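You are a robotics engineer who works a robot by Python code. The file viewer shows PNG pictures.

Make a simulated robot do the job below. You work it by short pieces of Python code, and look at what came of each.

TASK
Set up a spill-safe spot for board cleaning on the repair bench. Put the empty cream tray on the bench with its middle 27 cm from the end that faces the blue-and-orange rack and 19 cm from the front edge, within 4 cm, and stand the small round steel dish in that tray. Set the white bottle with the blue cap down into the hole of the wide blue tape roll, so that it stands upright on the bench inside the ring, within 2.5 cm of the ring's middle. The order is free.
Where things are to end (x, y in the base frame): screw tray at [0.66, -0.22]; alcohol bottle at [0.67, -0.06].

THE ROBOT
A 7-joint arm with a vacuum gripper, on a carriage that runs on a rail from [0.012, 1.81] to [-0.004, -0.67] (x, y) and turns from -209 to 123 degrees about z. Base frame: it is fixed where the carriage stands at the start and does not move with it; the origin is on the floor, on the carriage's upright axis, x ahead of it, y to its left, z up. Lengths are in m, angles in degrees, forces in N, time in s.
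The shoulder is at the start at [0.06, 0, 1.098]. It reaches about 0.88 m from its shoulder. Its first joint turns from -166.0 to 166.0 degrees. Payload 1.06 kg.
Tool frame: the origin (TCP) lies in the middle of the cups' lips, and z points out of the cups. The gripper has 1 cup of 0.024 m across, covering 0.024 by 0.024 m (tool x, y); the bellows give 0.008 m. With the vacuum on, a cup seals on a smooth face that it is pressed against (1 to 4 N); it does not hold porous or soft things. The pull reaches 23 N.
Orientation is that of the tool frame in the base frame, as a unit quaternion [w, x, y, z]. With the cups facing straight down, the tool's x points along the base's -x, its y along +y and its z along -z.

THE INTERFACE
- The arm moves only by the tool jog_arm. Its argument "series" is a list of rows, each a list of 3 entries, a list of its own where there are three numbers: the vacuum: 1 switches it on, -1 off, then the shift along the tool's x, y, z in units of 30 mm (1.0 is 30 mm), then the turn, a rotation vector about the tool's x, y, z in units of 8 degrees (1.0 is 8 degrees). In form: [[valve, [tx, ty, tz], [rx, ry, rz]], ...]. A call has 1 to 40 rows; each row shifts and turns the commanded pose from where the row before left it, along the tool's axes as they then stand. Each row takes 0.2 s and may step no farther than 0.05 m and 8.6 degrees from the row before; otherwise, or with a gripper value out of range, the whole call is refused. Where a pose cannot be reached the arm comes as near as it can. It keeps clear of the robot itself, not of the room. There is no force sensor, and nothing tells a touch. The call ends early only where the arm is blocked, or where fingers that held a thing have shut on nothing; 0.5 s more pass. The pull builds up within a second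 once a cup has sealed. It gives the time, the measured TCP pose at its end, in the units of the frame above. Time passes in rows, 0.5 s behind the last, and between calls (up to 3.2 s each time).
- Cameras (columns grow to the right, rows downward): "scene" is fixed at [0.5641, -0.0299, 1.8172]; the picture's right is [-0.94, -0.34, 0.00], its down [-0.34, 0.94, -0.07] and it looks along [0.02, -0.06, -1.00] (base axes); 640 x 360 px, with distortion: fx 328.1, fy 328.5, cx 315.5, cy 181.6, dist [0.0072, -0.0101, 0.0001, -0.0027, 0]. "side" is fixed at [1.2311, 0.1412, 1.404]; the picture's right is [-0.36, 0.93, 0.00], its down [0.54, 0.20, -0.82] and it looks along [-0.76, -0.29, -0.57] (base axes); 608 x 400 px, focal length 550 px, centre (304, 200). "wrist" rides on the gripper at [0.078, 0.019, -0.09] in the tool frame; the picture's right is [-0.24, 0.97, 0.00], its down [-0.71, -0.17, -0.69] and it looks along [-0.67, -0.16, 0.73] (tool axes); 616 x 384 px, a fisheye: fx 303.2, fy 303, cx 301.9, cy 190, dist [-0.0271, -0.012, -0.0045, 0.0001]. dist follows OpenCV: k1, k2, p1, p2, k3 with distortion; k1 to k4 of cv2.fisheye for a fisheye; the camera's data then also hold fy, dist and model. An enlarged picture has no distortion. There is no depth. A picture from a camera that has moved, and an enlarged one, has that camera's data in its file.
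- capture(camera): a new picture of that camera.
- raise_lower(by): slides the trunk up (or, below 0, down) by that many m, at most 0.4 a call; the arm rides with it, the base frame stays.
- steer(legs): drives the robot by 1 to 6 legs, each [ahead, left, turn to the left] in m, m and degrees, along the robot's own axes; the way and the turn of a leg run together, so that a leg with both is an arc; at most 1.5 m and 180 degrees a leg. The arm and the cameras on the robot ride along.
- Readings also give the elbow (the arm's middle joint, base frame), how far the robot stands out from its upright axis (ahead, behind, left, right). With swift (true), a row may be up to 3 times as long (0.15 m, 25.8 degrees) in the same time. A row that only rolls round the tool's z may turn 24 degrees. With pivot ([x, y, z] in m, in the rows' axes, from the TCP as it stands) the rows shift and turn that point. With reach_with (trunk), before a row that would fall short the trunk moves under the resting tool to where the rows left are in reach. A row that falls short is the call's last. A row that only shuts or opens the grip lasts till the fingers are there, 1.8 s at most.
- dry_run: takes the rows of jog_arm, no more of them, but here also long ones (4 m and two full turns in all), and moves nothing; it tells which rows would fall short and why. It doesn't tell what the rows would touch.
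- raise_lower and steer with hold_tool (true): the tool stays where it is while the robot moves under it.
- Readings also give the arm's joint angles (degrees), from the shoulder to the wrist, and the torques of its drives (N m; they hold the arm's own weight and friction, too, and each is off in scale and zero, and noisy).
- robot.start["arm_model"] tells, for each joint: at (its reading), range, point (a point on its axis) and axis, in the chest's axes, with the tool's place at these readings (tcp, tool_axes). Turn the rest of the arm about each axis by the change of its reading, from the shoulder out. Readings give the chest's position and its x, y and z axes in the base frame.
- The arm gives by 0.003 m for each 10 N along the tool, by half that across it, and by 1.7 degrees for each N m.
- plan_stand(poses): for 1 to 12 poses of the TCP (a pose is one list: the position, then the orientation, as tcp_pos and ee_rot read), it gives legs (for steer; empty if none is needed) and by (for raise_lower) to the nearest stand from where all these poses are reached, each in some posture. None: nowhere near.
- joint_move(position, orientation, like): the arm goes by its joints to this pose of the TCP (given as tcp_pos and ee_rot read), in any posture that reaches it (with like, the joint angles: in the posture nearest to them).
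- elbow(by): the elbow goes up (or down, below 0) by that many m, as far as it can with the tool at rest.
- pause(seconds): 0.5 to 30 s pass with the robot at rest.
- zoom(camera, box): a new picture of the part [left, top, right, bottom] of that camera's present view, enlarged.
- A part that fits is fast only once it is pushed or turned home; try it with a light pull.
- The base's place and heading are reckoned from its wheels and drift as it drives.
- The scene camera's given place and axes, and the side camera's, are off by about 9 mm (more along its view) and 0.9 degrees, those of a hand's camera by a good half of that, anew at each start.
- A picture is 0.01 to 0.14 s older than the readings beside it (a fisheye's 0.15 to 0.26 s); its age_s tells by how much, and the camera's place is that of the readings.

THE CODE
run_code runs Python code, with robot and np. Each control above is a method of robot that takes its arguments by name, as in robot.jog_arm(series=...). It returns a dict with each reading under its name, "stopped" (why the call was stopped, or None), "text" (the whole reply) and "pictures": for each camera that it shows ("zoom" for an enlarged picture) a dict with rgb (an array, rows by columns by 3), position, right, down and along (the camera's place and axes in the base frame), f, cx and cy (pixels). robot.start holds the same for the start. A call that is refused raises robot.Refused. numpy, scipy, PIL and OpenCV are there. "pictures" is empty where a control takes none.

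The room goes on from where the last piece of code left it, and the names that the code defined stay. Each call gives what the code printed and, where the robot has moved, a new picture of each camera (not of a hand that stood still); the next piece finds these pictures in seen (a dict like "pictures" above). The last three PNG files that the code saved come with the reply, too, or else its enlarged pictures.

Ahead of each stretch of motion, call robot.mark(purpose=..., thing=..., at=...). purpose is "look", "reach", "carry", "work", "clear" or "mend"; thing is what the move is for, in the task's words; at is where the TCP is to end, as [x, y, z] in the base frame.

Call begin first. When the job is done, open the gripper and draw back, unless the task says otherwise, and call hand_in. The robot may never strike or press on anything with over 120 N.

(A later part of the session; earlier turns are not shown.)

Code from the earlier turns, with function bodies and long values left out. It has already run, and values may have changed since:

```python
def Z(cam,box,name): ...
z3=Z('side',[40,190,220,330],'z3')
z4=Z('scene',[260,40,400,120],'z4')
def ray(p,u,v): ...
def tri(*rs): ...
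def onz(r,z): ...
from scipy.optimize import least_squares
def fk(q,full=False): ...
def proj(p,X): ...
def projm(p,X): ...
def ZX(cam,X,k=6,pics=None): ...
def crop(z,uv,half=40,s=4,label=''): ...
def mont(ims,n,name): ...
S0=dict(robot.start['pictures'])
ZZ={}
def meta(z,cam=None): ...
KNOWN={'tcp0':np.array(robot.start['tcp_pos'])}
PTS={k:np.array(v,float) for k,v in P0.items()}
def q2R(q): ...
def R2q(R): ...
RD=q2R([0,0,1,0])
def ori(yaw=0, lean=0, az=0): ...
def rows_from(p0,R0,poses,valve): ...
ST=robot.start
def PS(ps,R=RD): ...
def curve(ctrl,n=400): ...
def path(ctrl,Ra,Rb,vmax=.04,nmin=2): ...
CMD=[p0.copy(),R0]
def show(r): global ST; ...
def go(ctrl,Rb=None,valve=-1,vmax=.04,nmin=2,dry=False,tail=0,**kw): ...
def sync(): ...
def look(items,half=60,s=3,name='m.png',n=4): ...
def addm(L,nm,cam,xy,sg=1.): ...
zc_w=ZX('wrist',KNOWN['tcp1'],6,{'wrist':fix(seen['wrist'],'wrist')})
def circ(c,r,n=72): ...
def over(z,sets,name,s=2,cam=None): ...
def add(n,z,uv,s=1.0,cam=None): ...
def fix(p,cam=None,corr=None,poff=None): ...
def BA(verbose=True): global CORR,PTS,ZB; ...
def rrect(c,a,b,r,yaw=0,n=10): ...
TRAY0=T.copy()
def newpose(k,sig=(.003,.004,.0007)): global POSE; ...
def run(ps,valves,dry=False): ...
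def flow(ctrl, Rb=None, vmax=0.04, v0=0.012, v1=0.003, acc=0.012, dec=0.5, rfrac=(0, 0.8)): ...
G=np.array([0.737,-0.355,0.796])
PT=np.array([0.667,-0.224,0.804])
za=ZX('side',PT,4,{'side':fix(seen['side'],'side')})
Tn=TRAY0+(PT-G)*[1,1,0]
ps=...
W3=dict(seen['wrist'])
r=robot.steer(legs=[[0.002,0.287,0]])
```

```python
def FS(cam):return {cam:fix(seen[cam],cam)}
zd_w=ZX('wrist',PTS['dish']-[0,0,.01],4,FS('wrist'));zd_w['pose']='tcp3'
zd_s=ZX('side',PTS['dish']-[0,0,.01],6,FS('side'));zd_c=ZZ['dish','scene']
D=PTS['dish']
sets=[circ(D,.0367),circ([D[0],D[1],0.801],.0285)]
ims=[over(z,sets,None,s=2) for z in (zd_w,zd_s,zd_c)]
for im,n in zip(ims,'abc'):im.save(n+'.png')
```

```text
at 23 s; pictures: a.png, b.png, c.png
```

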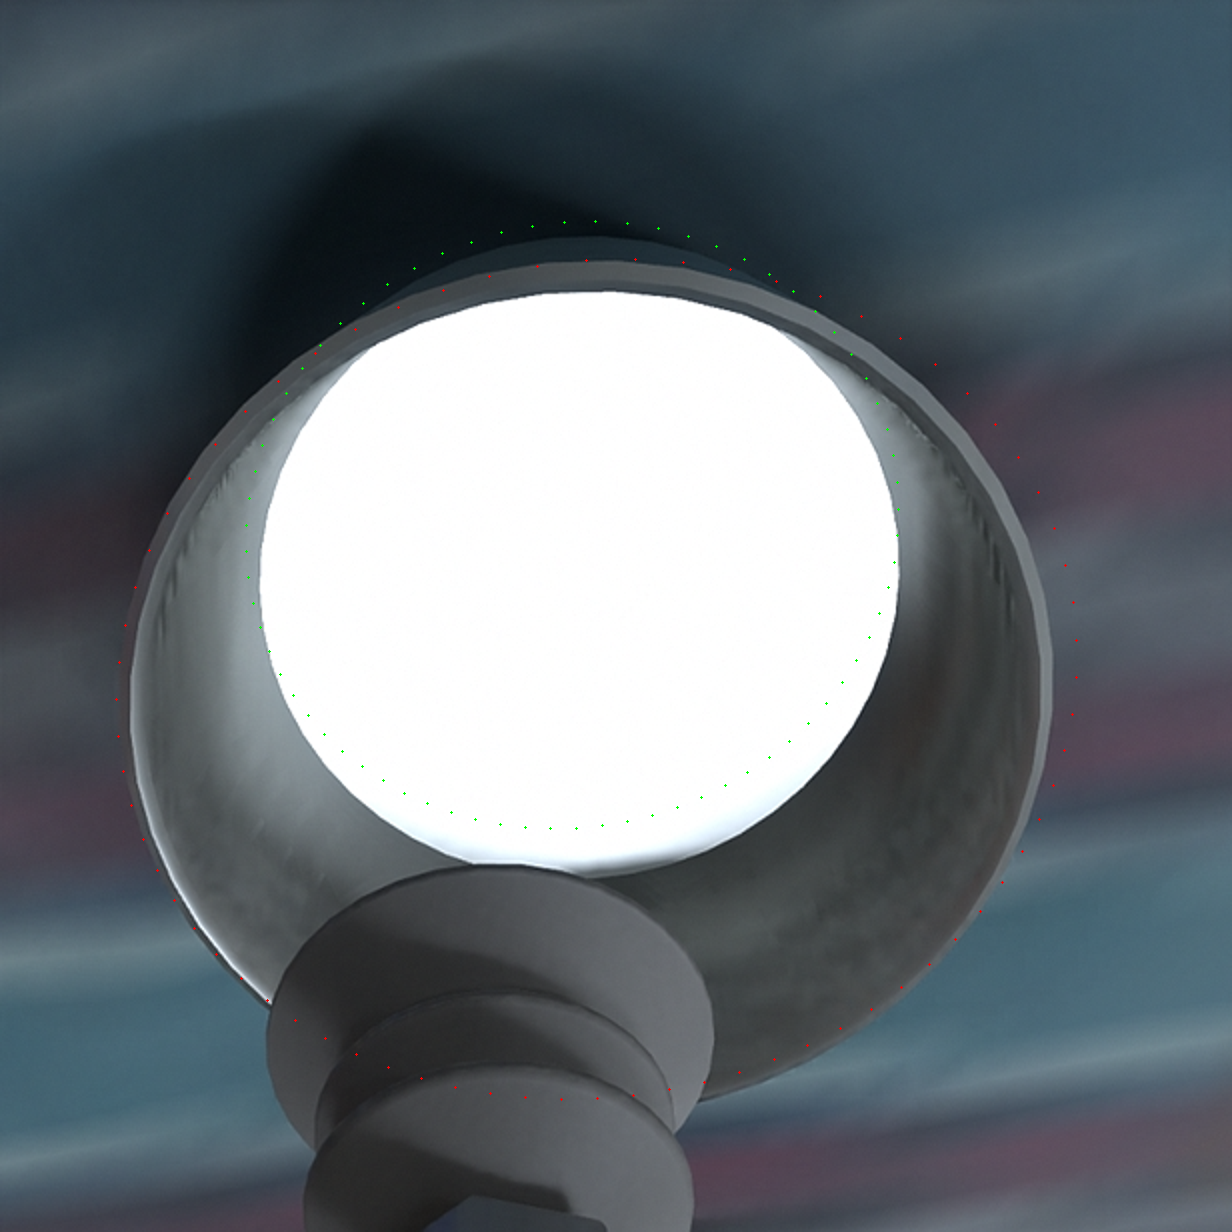

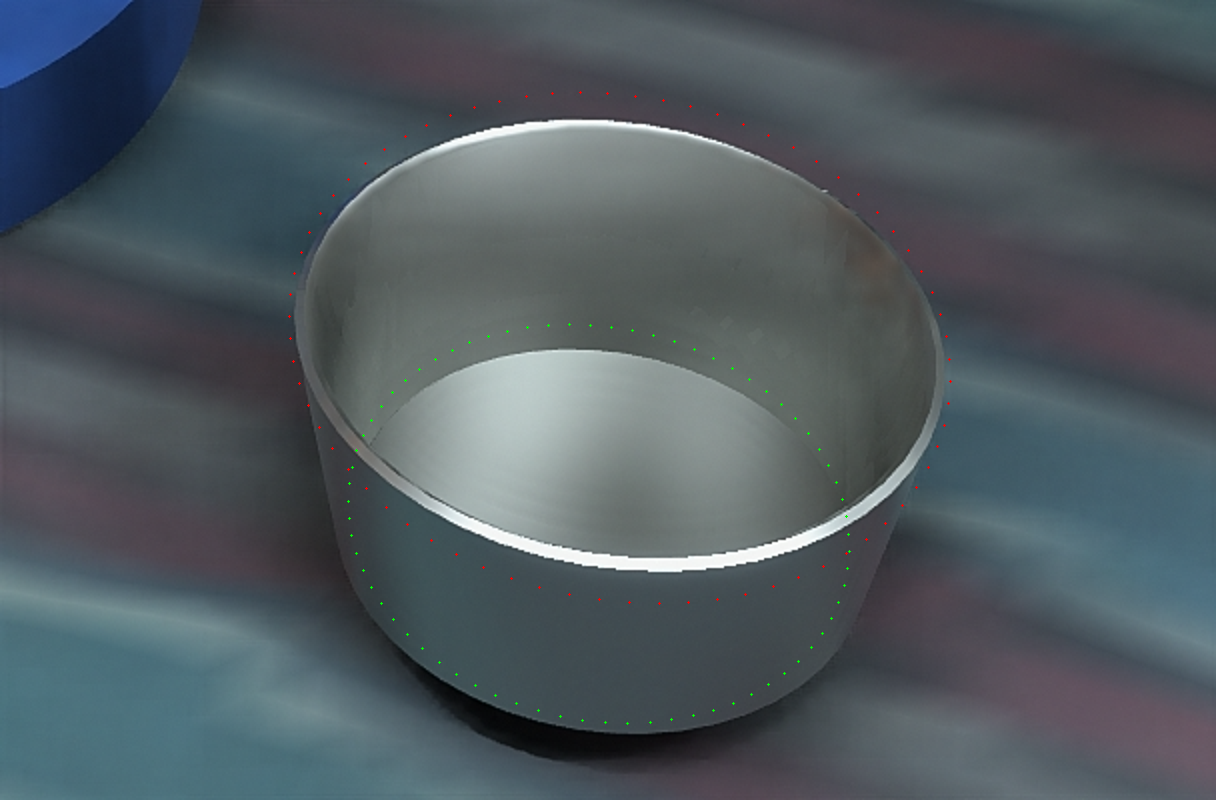

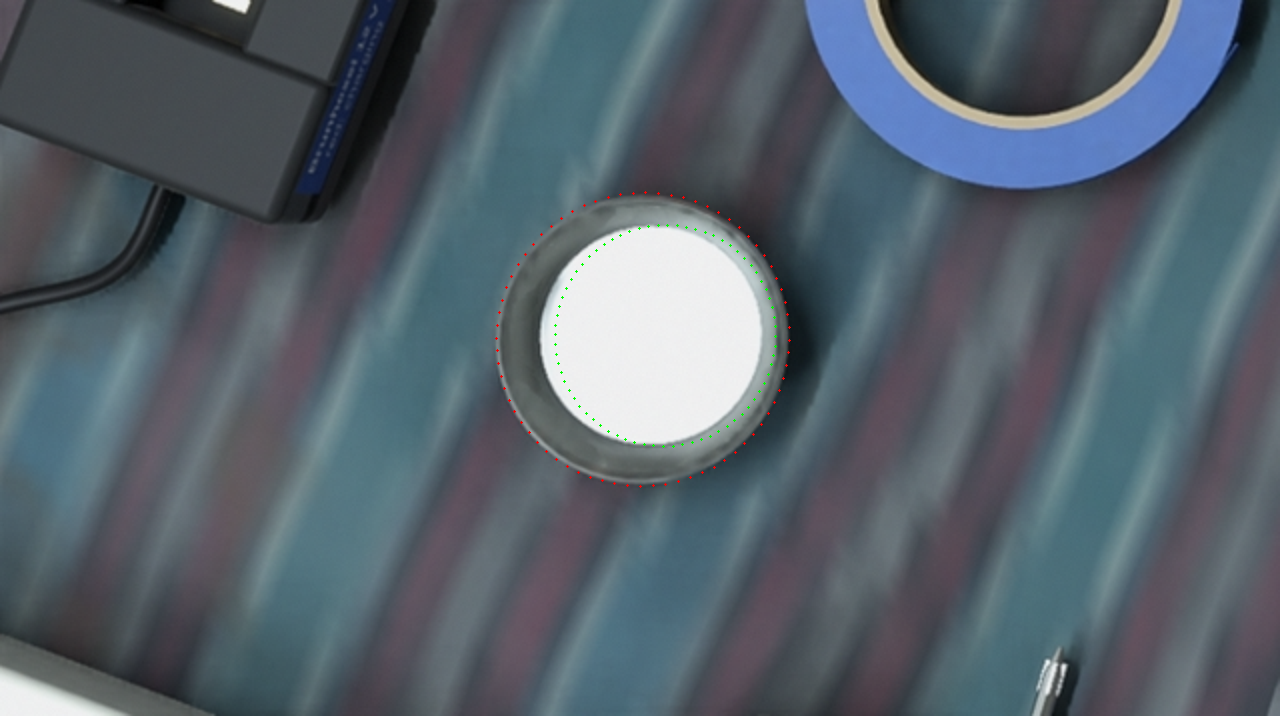

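```python
L=look([('tcp3','side')],half=80,n=1)
zt1=ZX('scene',Tn,6,FS('scene'));zt2=ZX('side',Tn,5,FS('side'))
over(zt1,[rrect(Tn,.04,.054,.012)],'a.png');over(zt2,[rrect(Tn,.04,.054,.012)],'b.png');print(Tn)
```

```text
tcp3 side f 3275.4 pred in montage [239.8337 239.8205]
[ 0.6774 -0.2238  0.8216]
at 23 s; pictures: m.png, a.png, b.png
```

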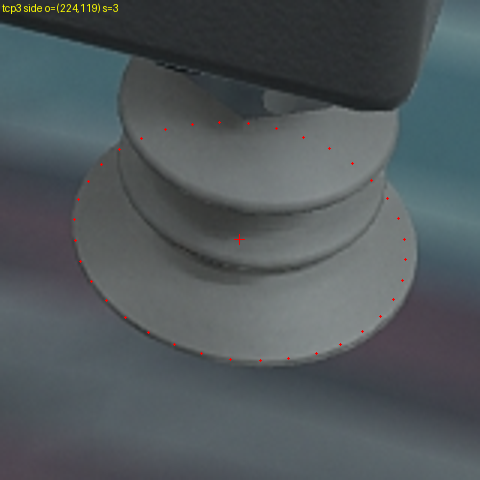

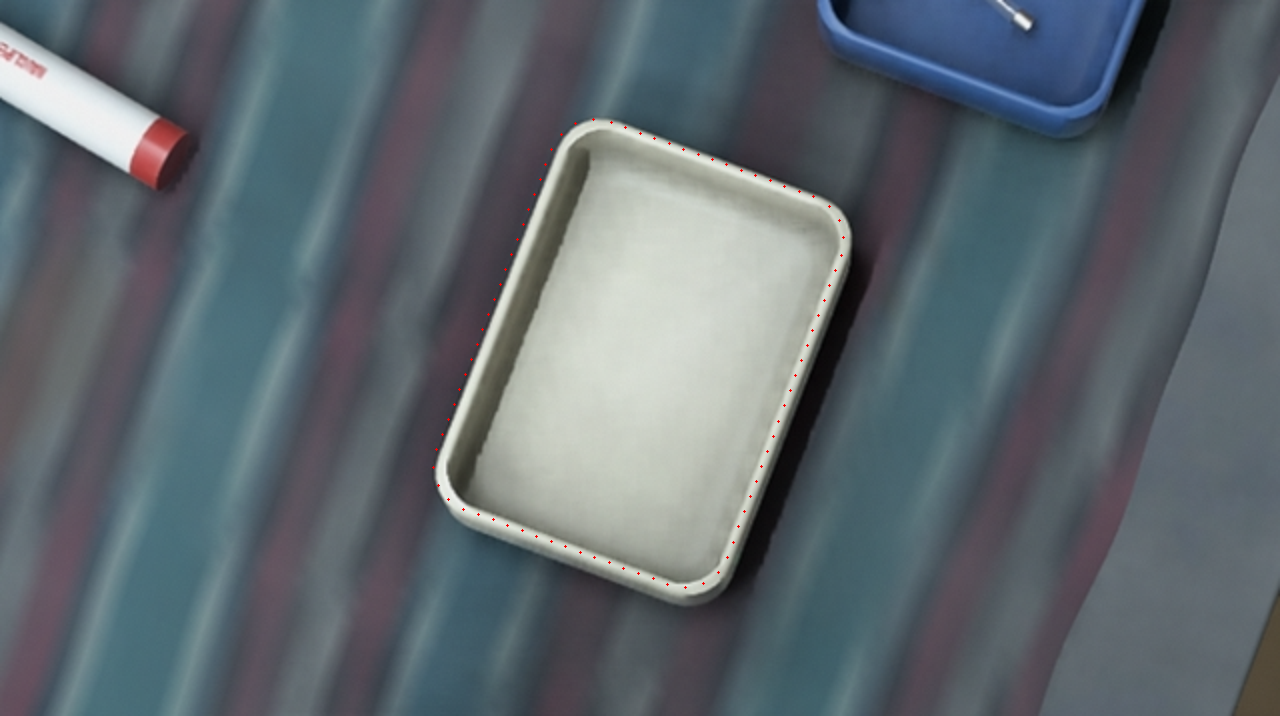

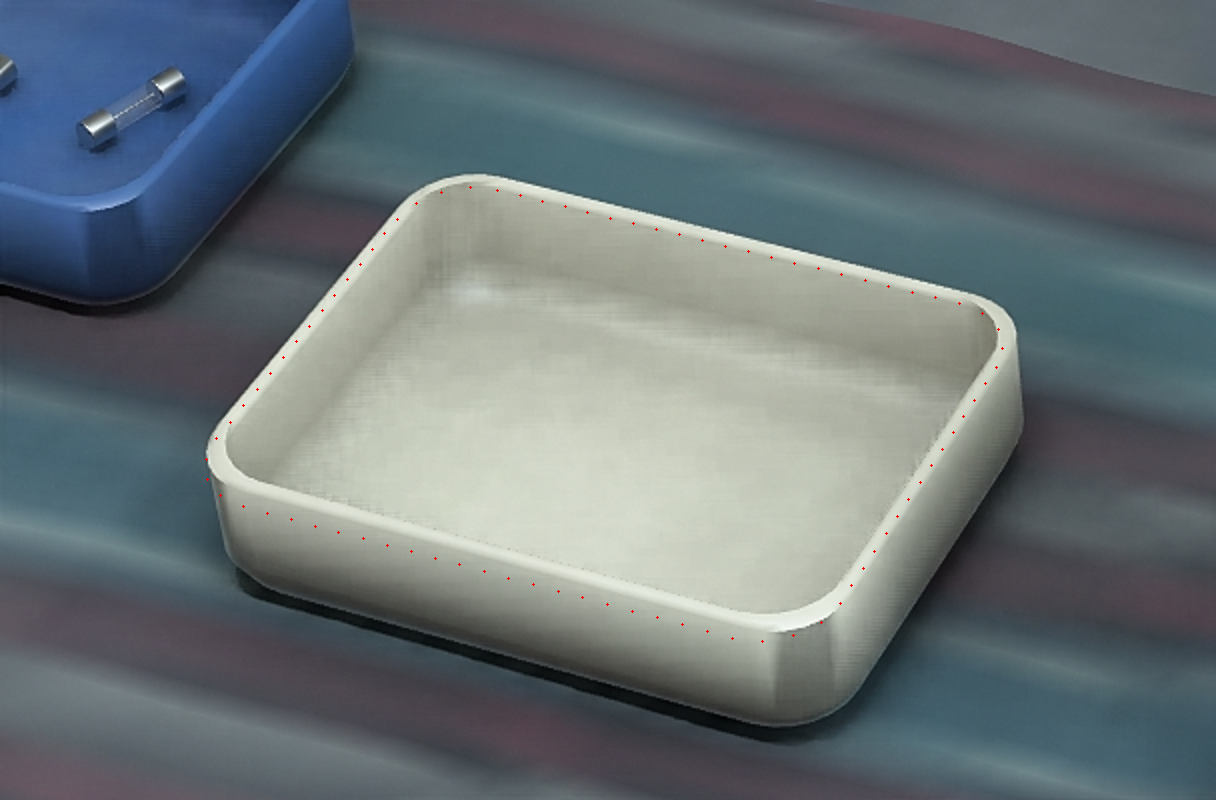

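```python
addm(L,'tcp3','side',(245,241),1.5)
def nrm(a,b):
    n=np.array([a,b,1.]);return n/np.linalg.norm(n)
def tcirc(c,r,n,N=72):
    e1=np.cross([0,1,0],n);e1/=np.linalg.norm(e1);e2=np.cross(n,e1);a=np.linspace(0,2*np.pi,N,endpoint=False)
    return np.array(c)+r*(np.outer(np.cos(a),e1)+np.outer(np.sin(a),e2))
def rays(z,pts,s=2):
    zf=fix(z);rs=[ray(zf,u/s,v/s) for u,v in pts];return rs[0][0],np.array([r[1] for r in rs])
def cres(R,c,r,n,off=0):
    o,d=R;o=o+off;t=((c-o)@n)/(d@n);return np.linalg.norm(o+d*t[:,None]-c,axis=1)-r
rw=rays(zd_w,[(131,700),(155,550),(220,440),(295,362),(385,306),(490,271),(600,261),(700,271),(800,306),(880,358),(960,432),(1020,540),(1052,660),(1042,780),(1000,880),(930,968),(840,1040),(760,1082),(210,950),(157,860)])
fw=rays(zd_w,[(260,580),(275,480),(320,400),(365,354),(790,338),(850,405),(885,475),(899,560),(885,655),(835,750),(760,822),(680,860),(400,838),(330,780),(280,690)])
rs=rays(zd_s,[(295,315),(312,250),(360,190),(440,143),(520,123),(590,119),(680,128),(780,166),(860,220),(920,290),(945,365),(928,450),(870,512),(780,555),(660,572),(540,555),(430,510),(350,448),(308,380)])
fs=rays(zd_s,[(375,437),(410,400),(480,362),(570,348),(650,358),(730,388),(790,432),(830,485)])
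rc=rays(zd_c,[(498,340),(643,196),(788,340),(643,484),(540,238),(745,238),(745,442),(540,442)])
fc=rays(zd_c,[(540,334),(652,225),(762,334),(652,444),(573,257),(730,257),(730,412),(573,412)])
def f(x):
    c=x[:3];n=nrm(x[3],x[4]);r1,r2,h=x[5:8];off=x[8:11];cf=c-h*n
    return np.r_[cres(rw,c,r1,n,off),cres(fw,cf,r2,n,off),cres(rs,c,r1,n),cres(fs,cf,r2,n),cres(rc,c,r1,n),cres(fc,cf,r2,n),off*[.1,.1,.3]]*1000
s=least_squares(f,np.r_[D,0,0,.036,.028,.03,0,0,0],x_scale=.001);x=s.x
print(x,np.std(s.fun));ND=nrm(x[3],x[4]);DR=x[:3];DF=DR-x[7]*ND;DP=x.copy()
print('tilt',np.degrees(np.arctan(x[3:5])),'floor',DF)
zb1=ZX('side',[0.659,0.1675,0.86],4,FS('side'))
C=PTS['cap']
over(zb1,[circ(C,.013),circ([C[0],C[1],ZB],.022)],'a.png')
ztp_s=ZX('side',PTS['tape']-[0,0,.01],5,FS('side'));ztp_w=ZX('wrist',PTS['tape']-[0,0,.005],3,FS('wrist'));ztp_w['pose']='tcp3'
TP=PTS['tape'];sets=[circ(TP,.0555),circ(TP,.0405),circ([TP[0],TP[1],ZB],.0555)]
over(ztp_s,sets,'b.png')
over(dict(seen['wrist'],cam='wrist'),sets+[circ(C,.013)],'c.png')
```

```text
[ 0.7259  0.0653  0.8317 -0.1041 -0.0245  0.036   0.0282  0.0282 -0.0009
  0.0012  0.0014] 0.22122286891771223
tilt [-5.9428 -1.4016] floor [0.7288 0.066  0.8036]
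at 23 s; pictures: a.png, b.png, c.png
```

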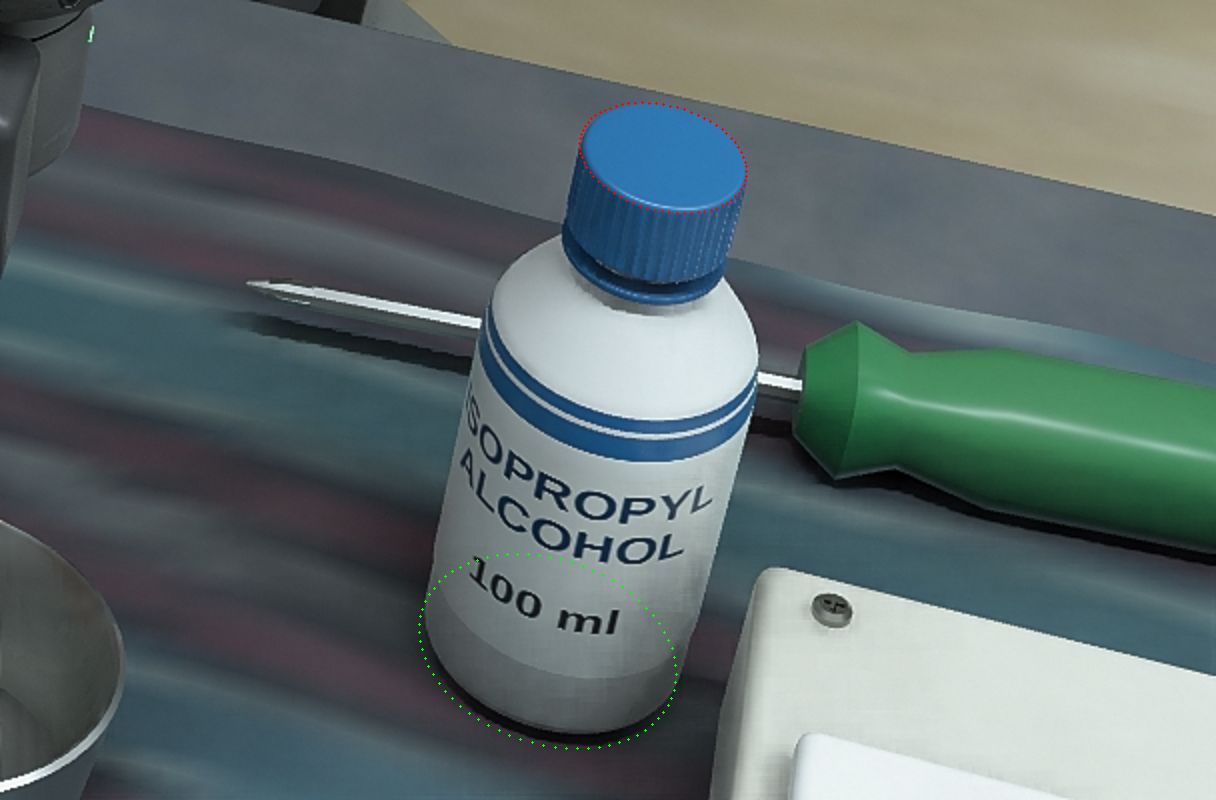

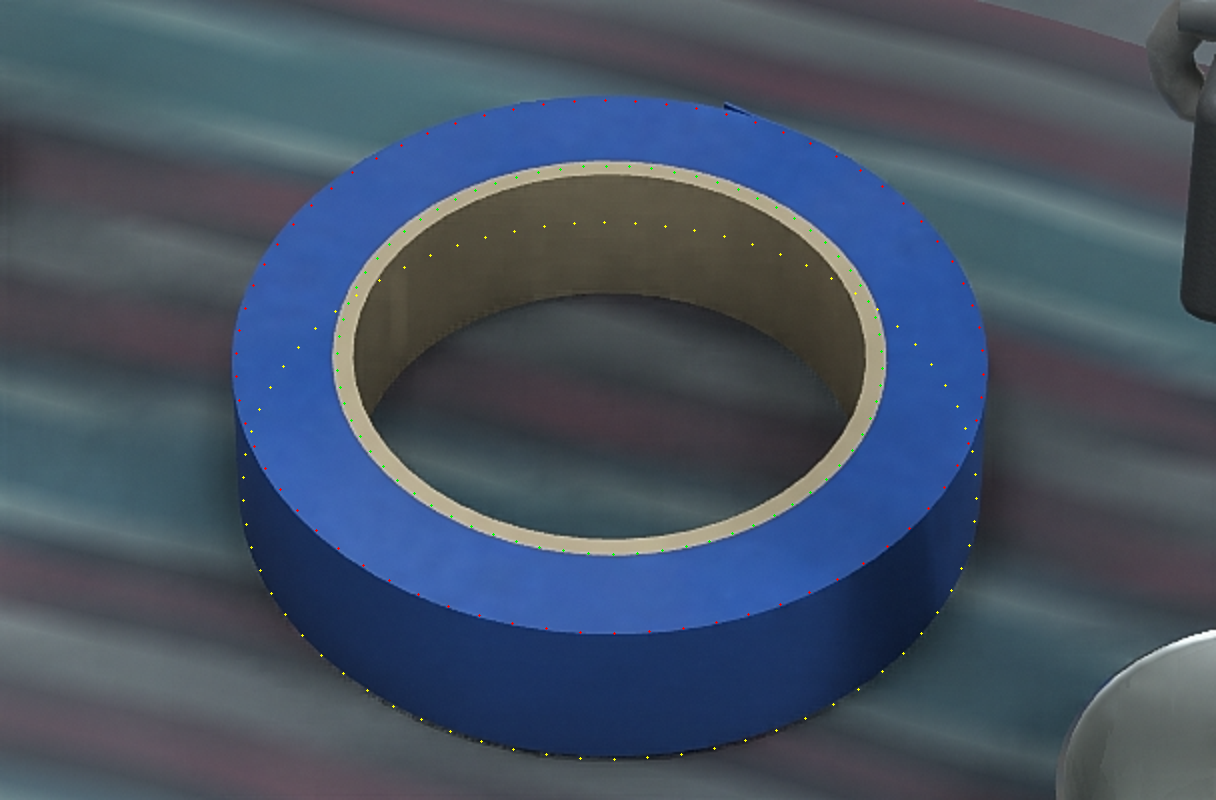

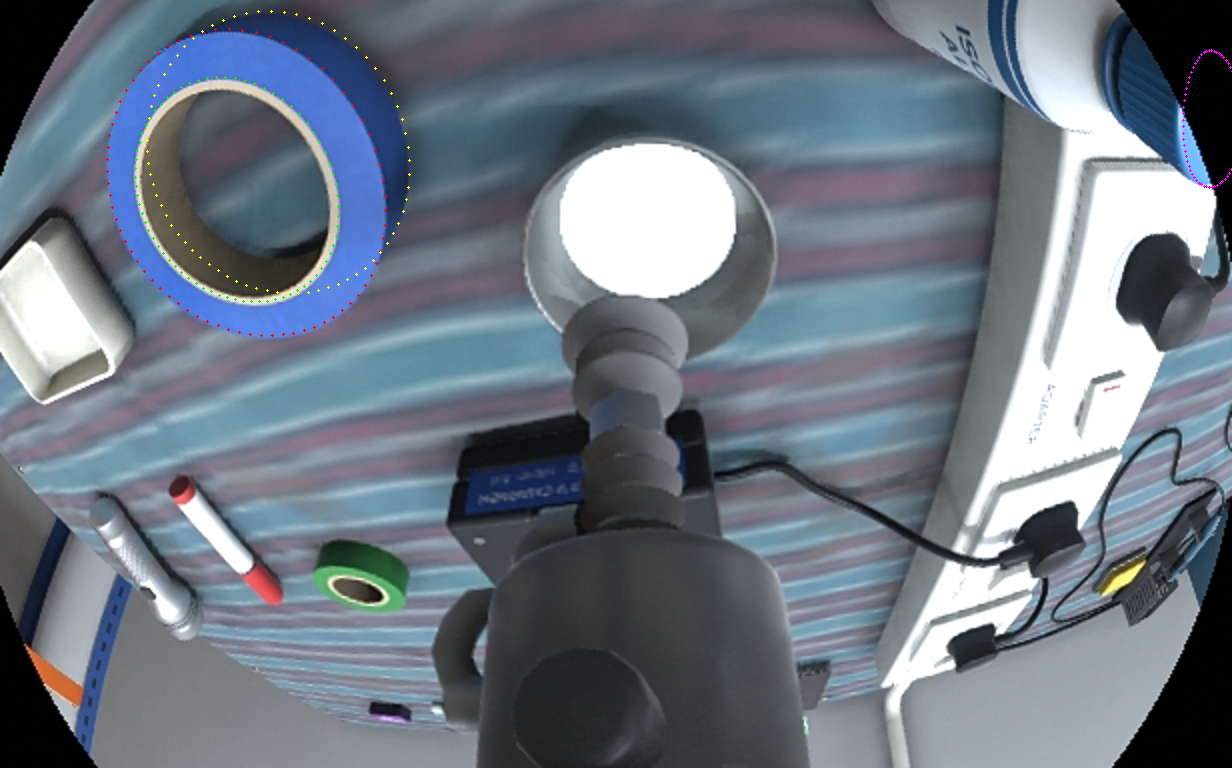

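```python
OFF=np.array([0,0.0007,0.0003])
lean=np.degrees(np.arccos(ND[2]));az=np.degrees(np.arctan2(-ND[1],-ND[0]));Rd=ori(0,lean,az);print(lean,az,Rd.apply([0,0,1]))
GD=DF-OFF-0.001*ND
robot.mark(purpose='reach',thing='small round steel dish',at=[float(a) for a in GD])
ps=flow([GD+0.06*ND,GD+0.03*ND,GD],Rd,vmax=.02,v0=.006,acc=.007,dec=.35,v1=.0015,rfrac=(0,.6))
v=[1 if p[0][2]<0.818 else -1 for p in ps]
r=run(ps+[ps[-1]]*2,v+[1,1])
za=ZX('side',PTS['dish'],5,{'side':fix(S0['side'],'side')});over(za,[tcirc(DR,.036,ND),tcirc(ST['tcp_pos'],.0124,ND)],'a.png')
```

```text
6.10353479008556 13.22677800205149 [ 0.1035  0.0243 -0.9943]
stopped None
time 26.3
tcp_pos [0.7282, 0.0656, 0.8057]
ee_rot [0.053, 0.001, 0.998, 0.014]
joint angles [-12.8, 67.9, -12.1, 45.8, 13.6, 61.0, 2.8]
joint torques [-0.64, -3.57, 0.31, 2.09, 0.04, -0.74, 0.01]
robot x, y, heading [-0.0009, -0.0317, -0.1]
chest position [-0.0008, -0.0303, 1.0134]
cmd [0.7289 0.0653 0.8023] err [-0.0007  0.0003  0.0034] [ 0.215  -0.1365 -0.1053]
at 26 s; pictures: scene, wrist, side, a.png
```

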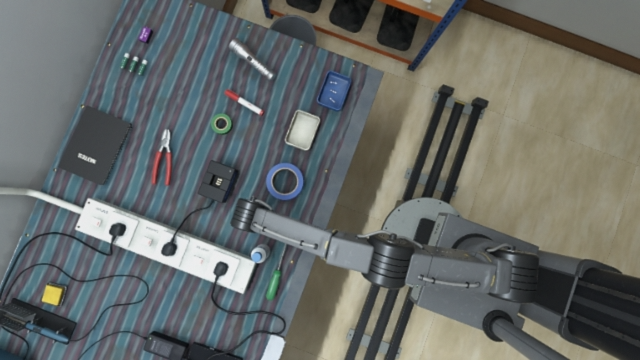

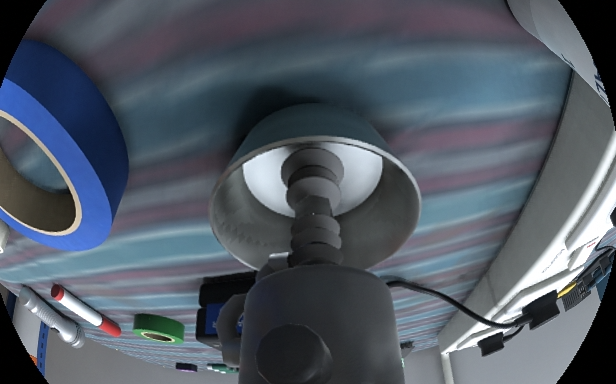

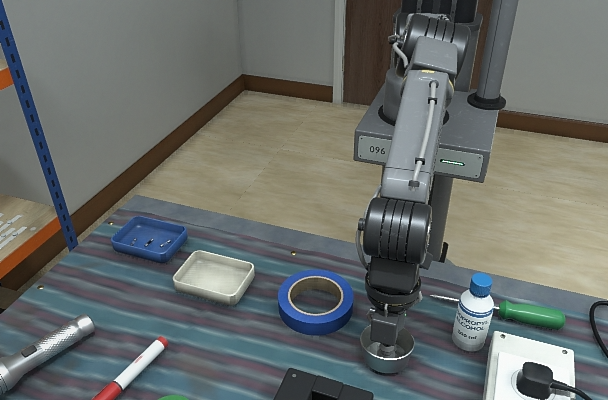

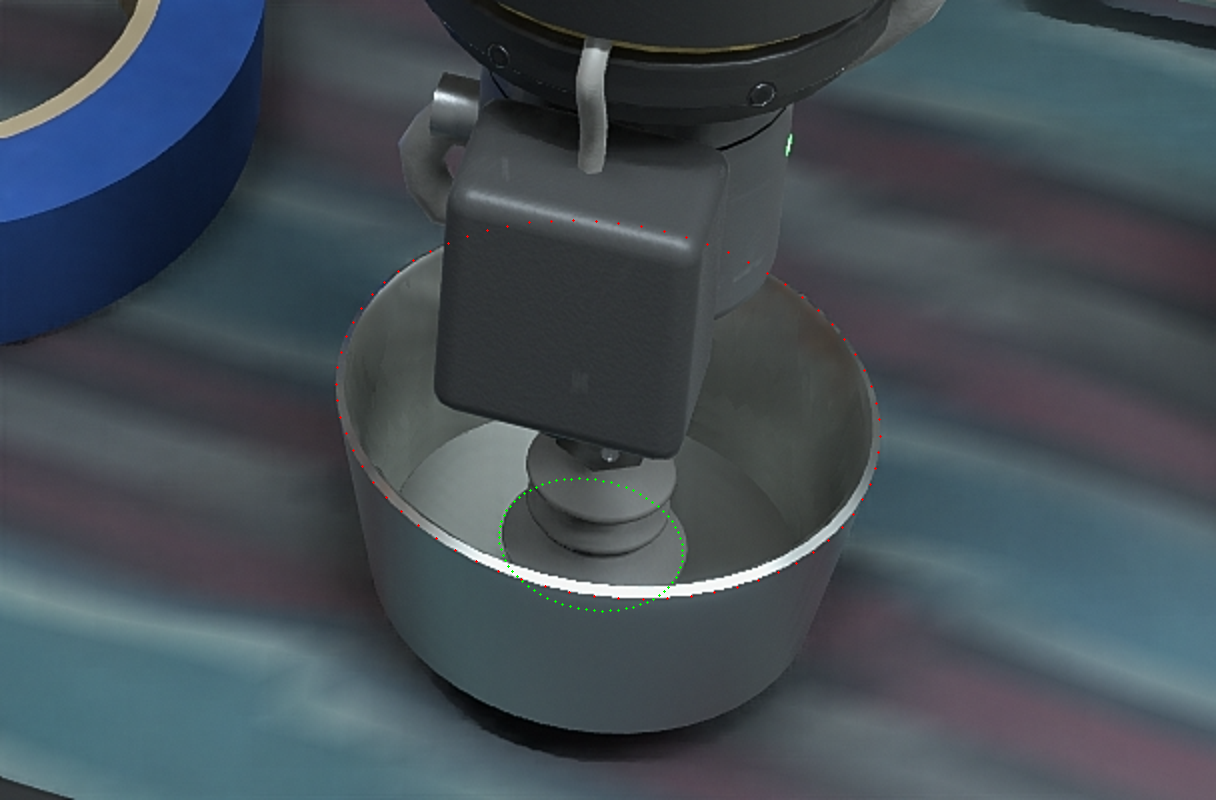

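```python
TC=np.array([0.6764,-0.2238,0.8085]);PD=TC-OFF
robot.mark(purpose='carry',thing='small round steel dish',at=[float(a) for a in PD])
ps=flow([GD+0.03*ND,GD+0.07*ND,[0.70,-0.08,0.875],[PD[0],PD[1],0.872],[PD[0],PD[1],0.835]],RD,vmax=.03,v0=.005,acc=.007,dec=.4,v1=.004,rfrac=(.1,.7))
r=run(ps,1)
za=ZX('side',[0.676,-0.224,0.83],4,{'side':fix(S0['side'],'side')})
t=np.array(ST['tcp_pos'])+OFF
over(za,[circ(t+[0,0,.0282],.036),rrect([TC[0],TC[1],.8225],.04,.054,.012)],'a.png')
zb=ZX('side',DF,6,{'side':fix(S0['side'],'side')});over(zb,[circ([DF[0],DF[1],ZB],.029)],'b.png')
zc=ZX('scene',DF,6,{'scene':fix(S0['scene'],'scene')});over(zc,[circ([DF[0],DF[1],ZB],.029)],'c.png')
```

```text
stopped None
time 30.6
tcp_pos [0.6776, -0.2242, 0.8351]
ee_rot [0.003, 0.0, 1.0, 0.001]
joint angles [12.3, 62.9, -11.8, 50.5, 11.6, 67.4, -22.3]
joint torques [0.13, -8.19, 0.05, 1.56, -0.01, -0.1, -0.01]
robot x, y, heading [-0.0009, -0.0317, -0.1]
chest position [0.0007, -0.031, 1.0142]
cmd [ 0.6764 -0.2245  0.835 ] err [0.0012 0.0003 0.0001] [ 0.1146 -0.3438  0.    ]
at 31 s; pictures: scene, wrist, side, a.png, b.png, c.png
```

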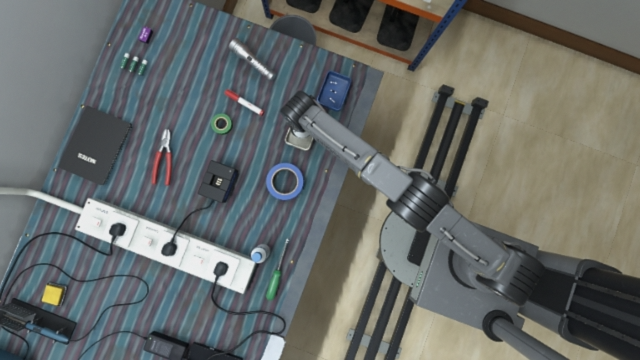

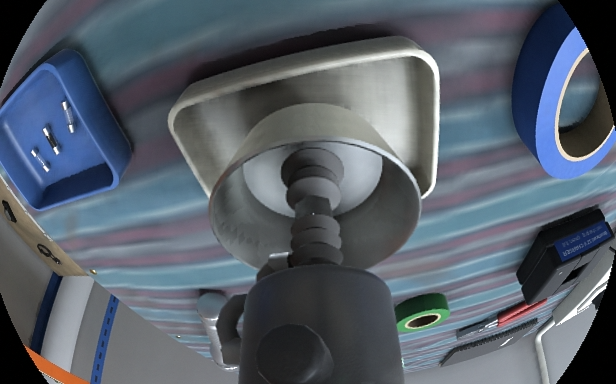

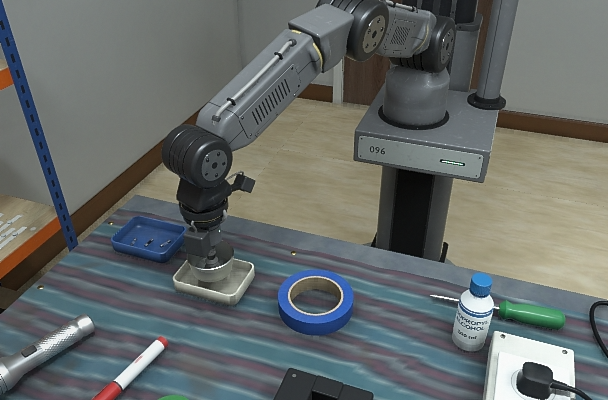

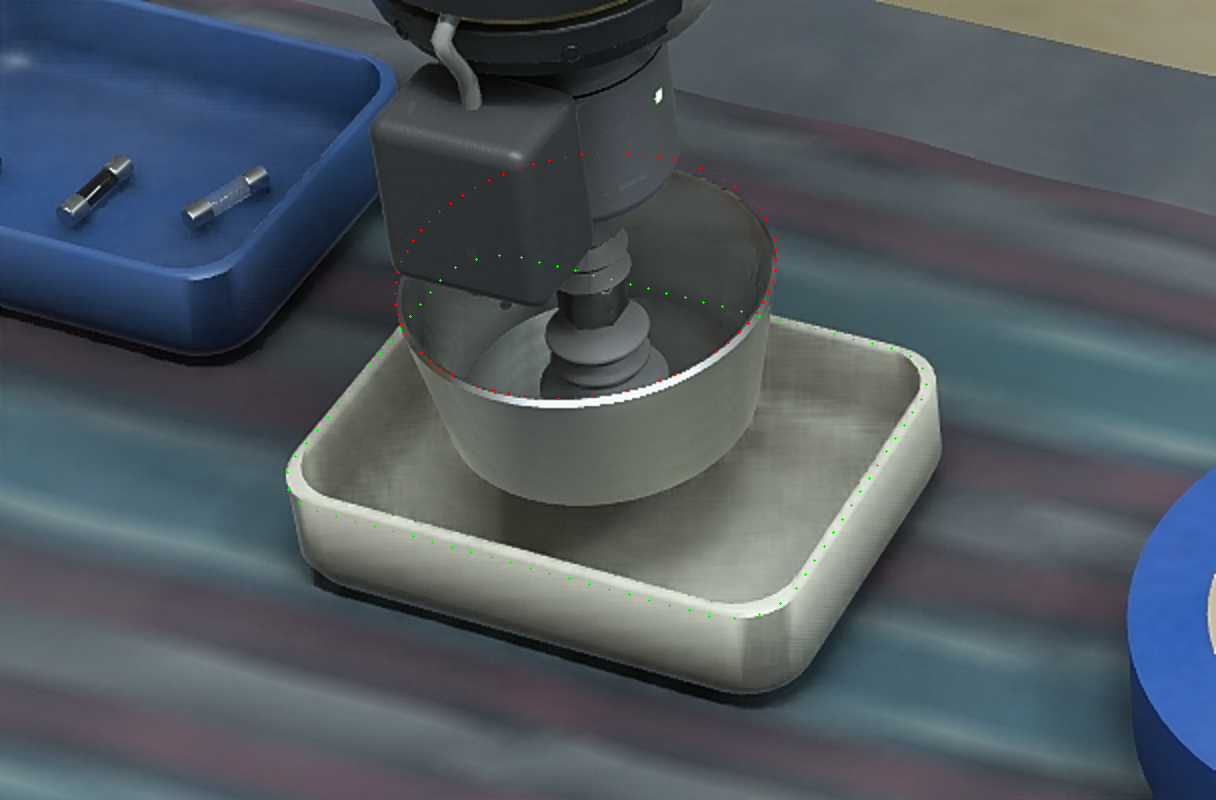

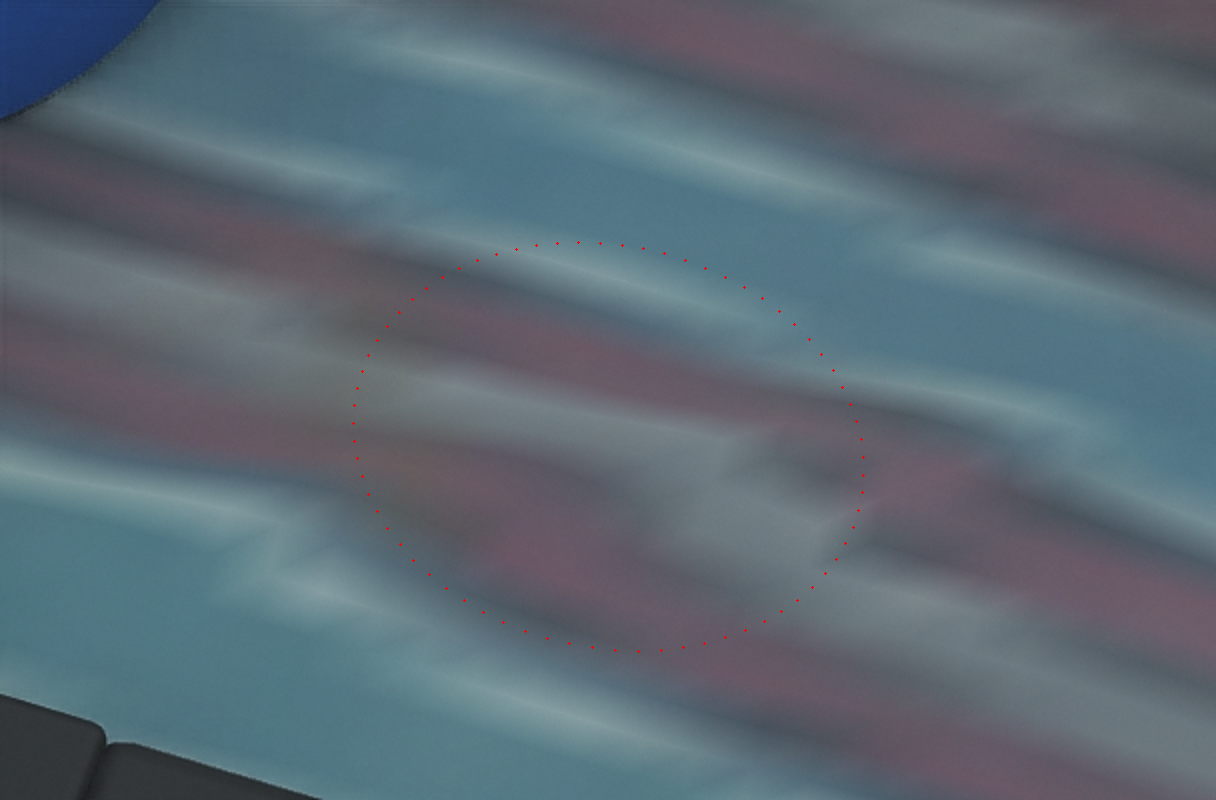

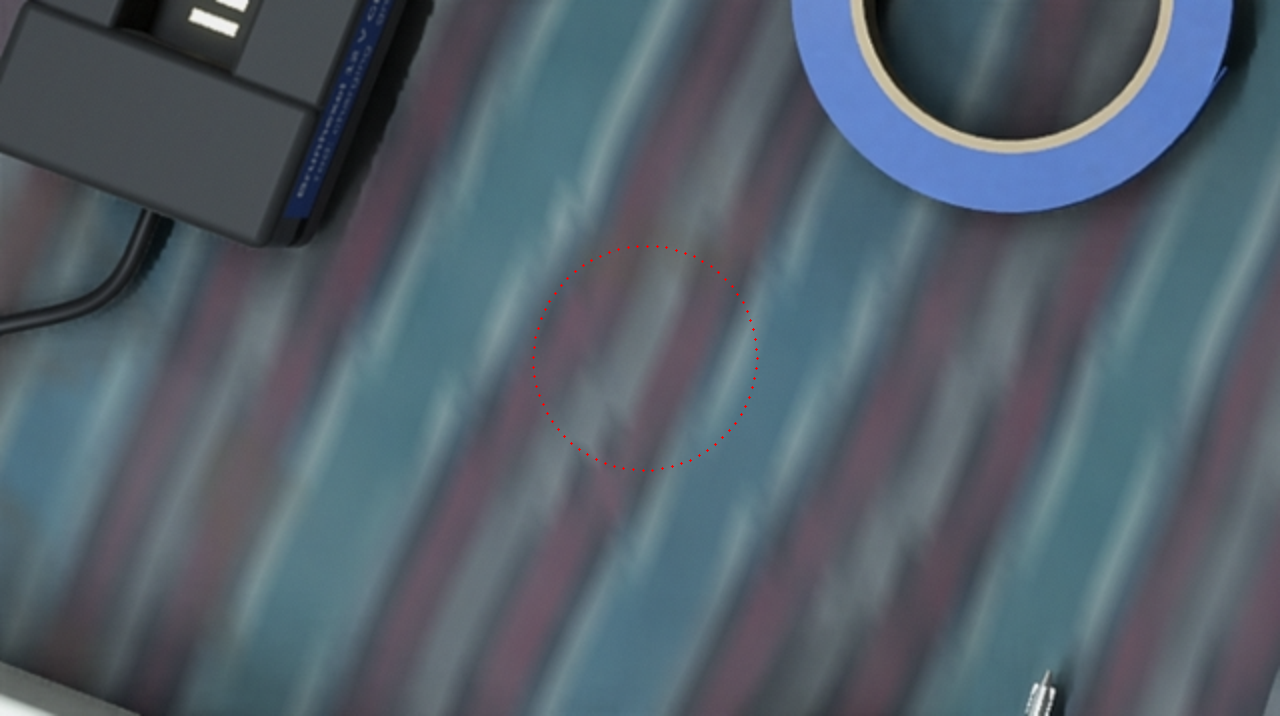

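```python
newpose('tcp4')
t=np.array(ST['tcp_pos'])
zw=robot.zoom(camera='wrist',box=[160,10,460,310])['pictures']['zoom'];zw['cam']='wrist';zw['pose']='tcp4'
over(zw,[circ(t+[0,0,.0265],.036),rrect([TC[0],TC[1],.823]-OFF,.04,.054,.012),circ(t,.0124)],'a.png')
zc=ZX('scene',t,6,FS('scene'));over(zc,[circ(t+OFF+[0,0,.0265],.036),rrect([TC[0],TC[1],.823],.04,.054,.012)],'b.png')
```

```text
at 31 s; pictures: a.png, b.png
```

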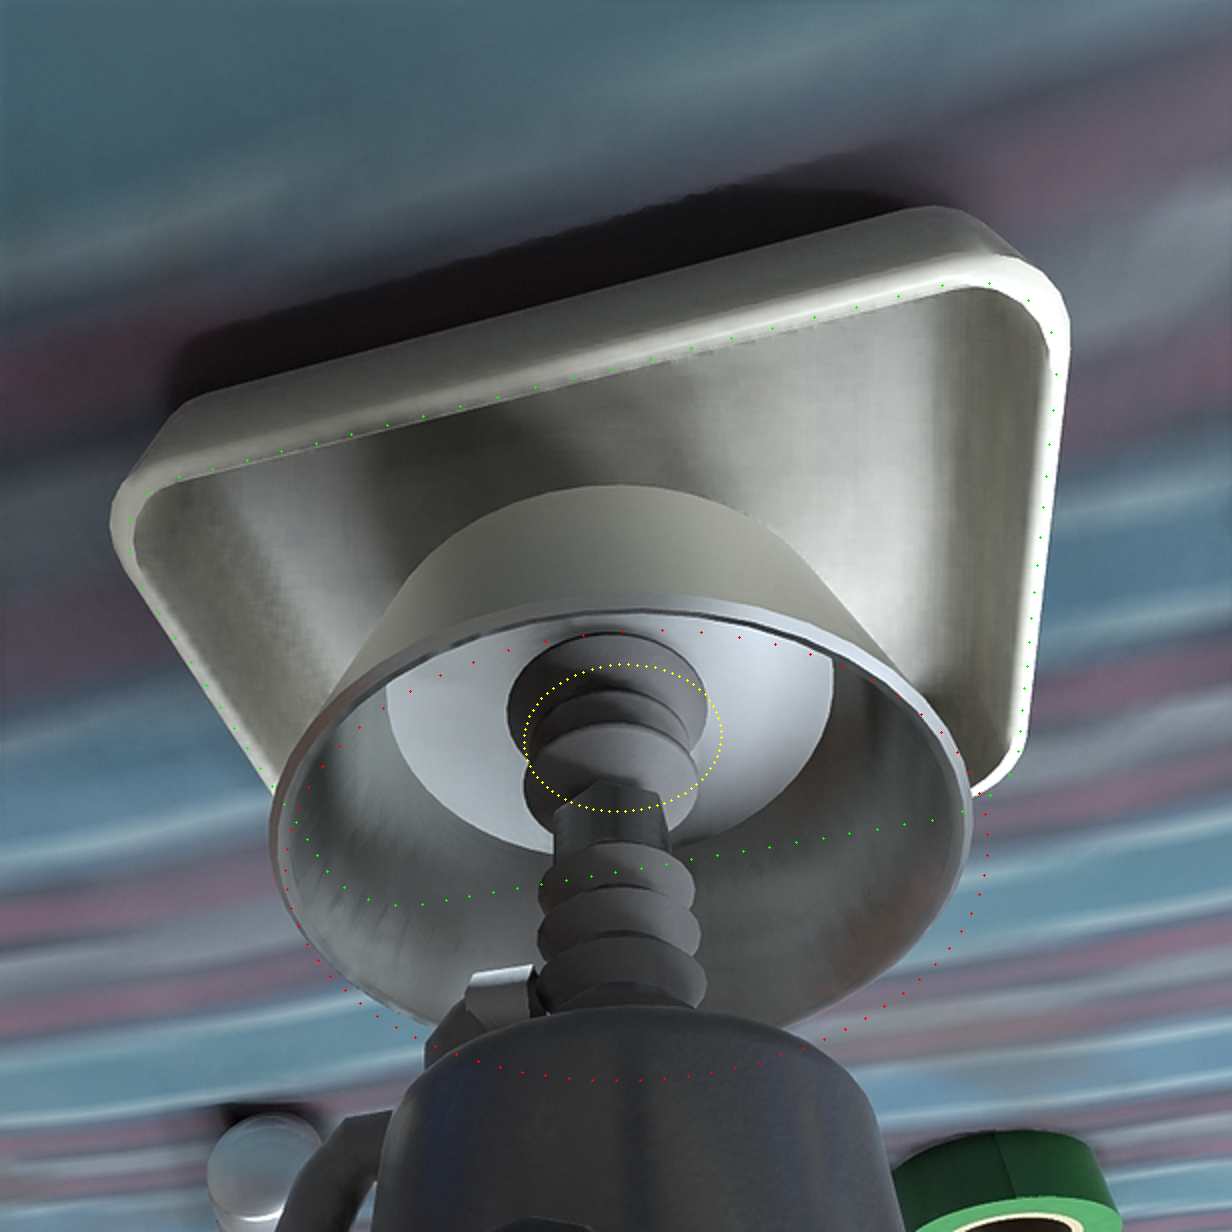

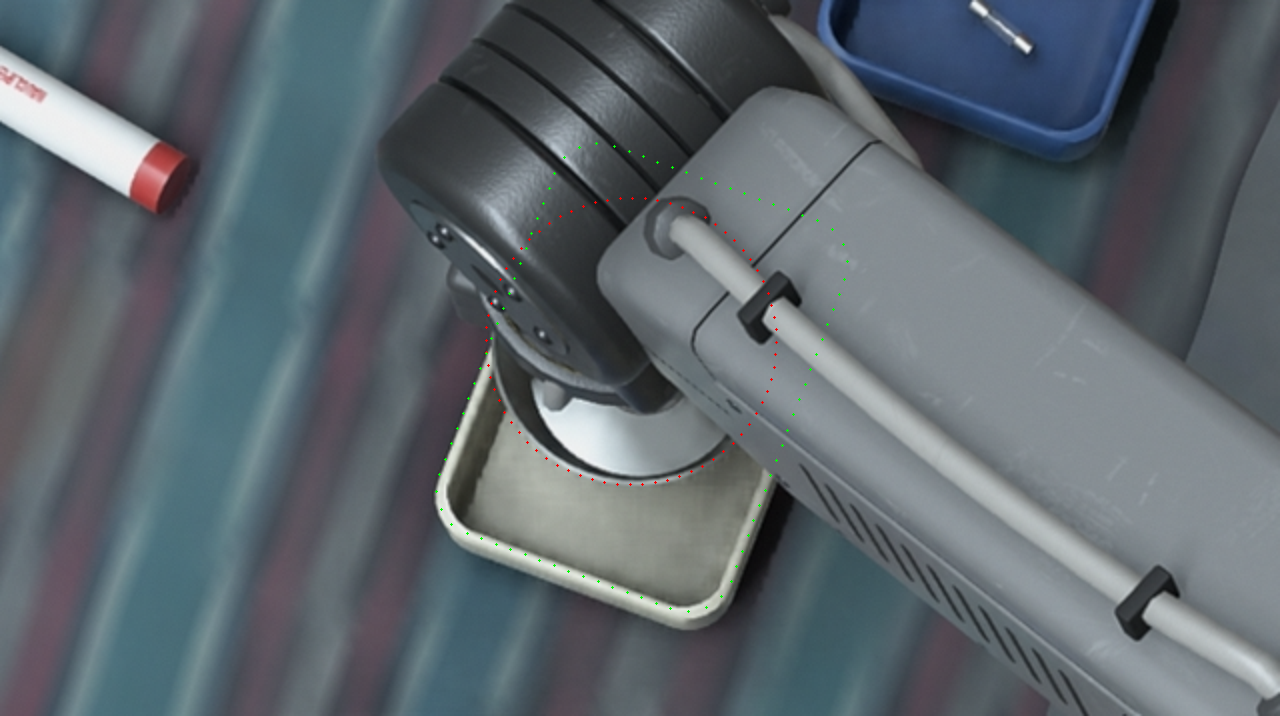

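```python
c=robot.capture(camera='wrist');print(c['text']);w=c['pictures']['wrist']
for p in (zw,seen['wrist'],w):print(p['position']-t,p['right'],p['down'],p['along'],p['f'],p['cx'],p['cy'])
print(projm(fix(w,'wrist'),t),projm(fix(dict(S0['wrist'],pose='none'),'wrist'),KNOWN['tcp0']),projm(fix(dict(zc_w,pose='none'),'wrist'),KNOWN['tcp1']))
print(zd_w['position']-KNOWN['tcp3'],zd_w['along'],W3['position']-[0.711, -0.2245, 0.8841],W3['along'])
over(dict(w,cam='wrist'),[circ(t+[0,0,.0265],.036),rrect([TC[0],TC[1],.823]-OFF,.04,.054,.012),circ(t,.0124)],'a.png')
```

```text
taken
[-0.081   0.0174  0.0878] [0.236  0.9718 0.0009] [ 0.7062 -0.1721  0.6867] [ 0.6675 -0.1614 -0.7269] 475.2 286.6 382.9
[-0.081   0.0174  0.0878] [0.236  0.9718 0.0009] [ 0.7062 -0.1721  0.6867] [ 0.6675 -0.1614 -0.7269] 303.2 301.9 190.0
[-0.081   0.0174  0.0878] [0.236  0.9718 0.0009] [ 0.7062 -0.1721  0.6867] [ 0.6675 -0.1614 -0.7269] 303.2 301.9 190.0
[317.6588 182.8422] [312.6908 177.3407] [304.8081 335.9074]
[-0.0776  0.0175  0.0881] [ 0.6631 -0.1649 -0.7301] [-0.0787  0.0178  0.0894] [ 0.6693 -0.1629 -0.7249]
at 31 s; pictures: a.png
```

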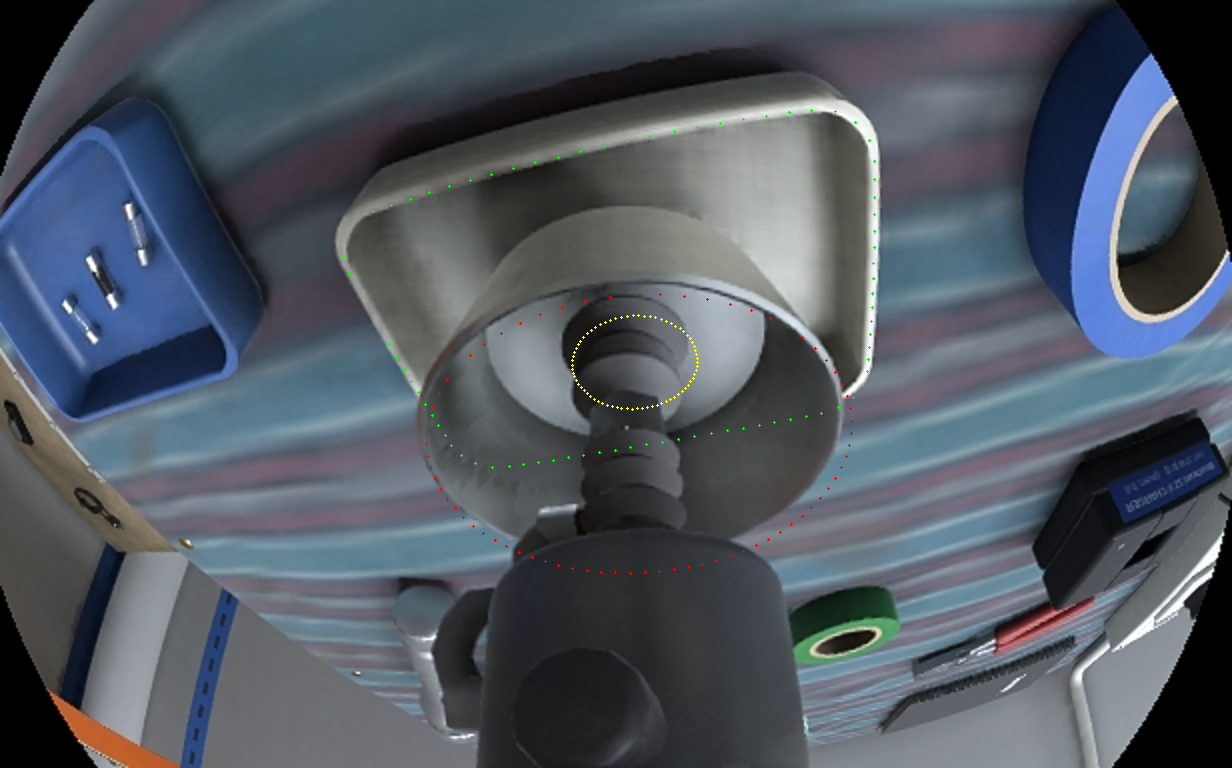

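```python
PD=np.array([0.6762,-0.2242,0.8075])
robot.mark(purpose='carry',thing='small round steel dish',at=[float(a) for a in PD])
ps=flow([PD],RD,vmax=.008,v0=.004,acc=.004,dec=.4,v1=.0012)
r=run(ps,1)
t=np.array(ST['tcp_pos'])+OFF
za=ZX('side',[0.676,-0.224,0.82],5,{'side':fix(S0['side'],'side')})
over(za,[circ(t+[0,0,.0265],.036),rrect([TC[0],TC[1],.8225],.04,.054,.012)],'a.png')
```

```text
stopped None
time 32.4
tcp_pos [0.6754, -0.2242, 0.8081]
ee_rot [0.003, 0.0, 1.0, 0.001]
joint angles [12.4, 65.2, -11.5, 50.6, 11.7, 65.0, -22.3]
joint torques [-0.2, -8.03, -0.13, 1.11, -0.06, 0.11, 0.02]
robot x, y, heading [-0.0009, -0.0317, -0.1]
chest position [0.0007, -0.031, 1.0142]
cmd [ 0.6762 -0.2242  0.8075] err [-0.0008  0.      0.0006] [ 0.1146 -0.3438  0.    ]
at 32 s; pictures: scene, wrist, side, a.png
```

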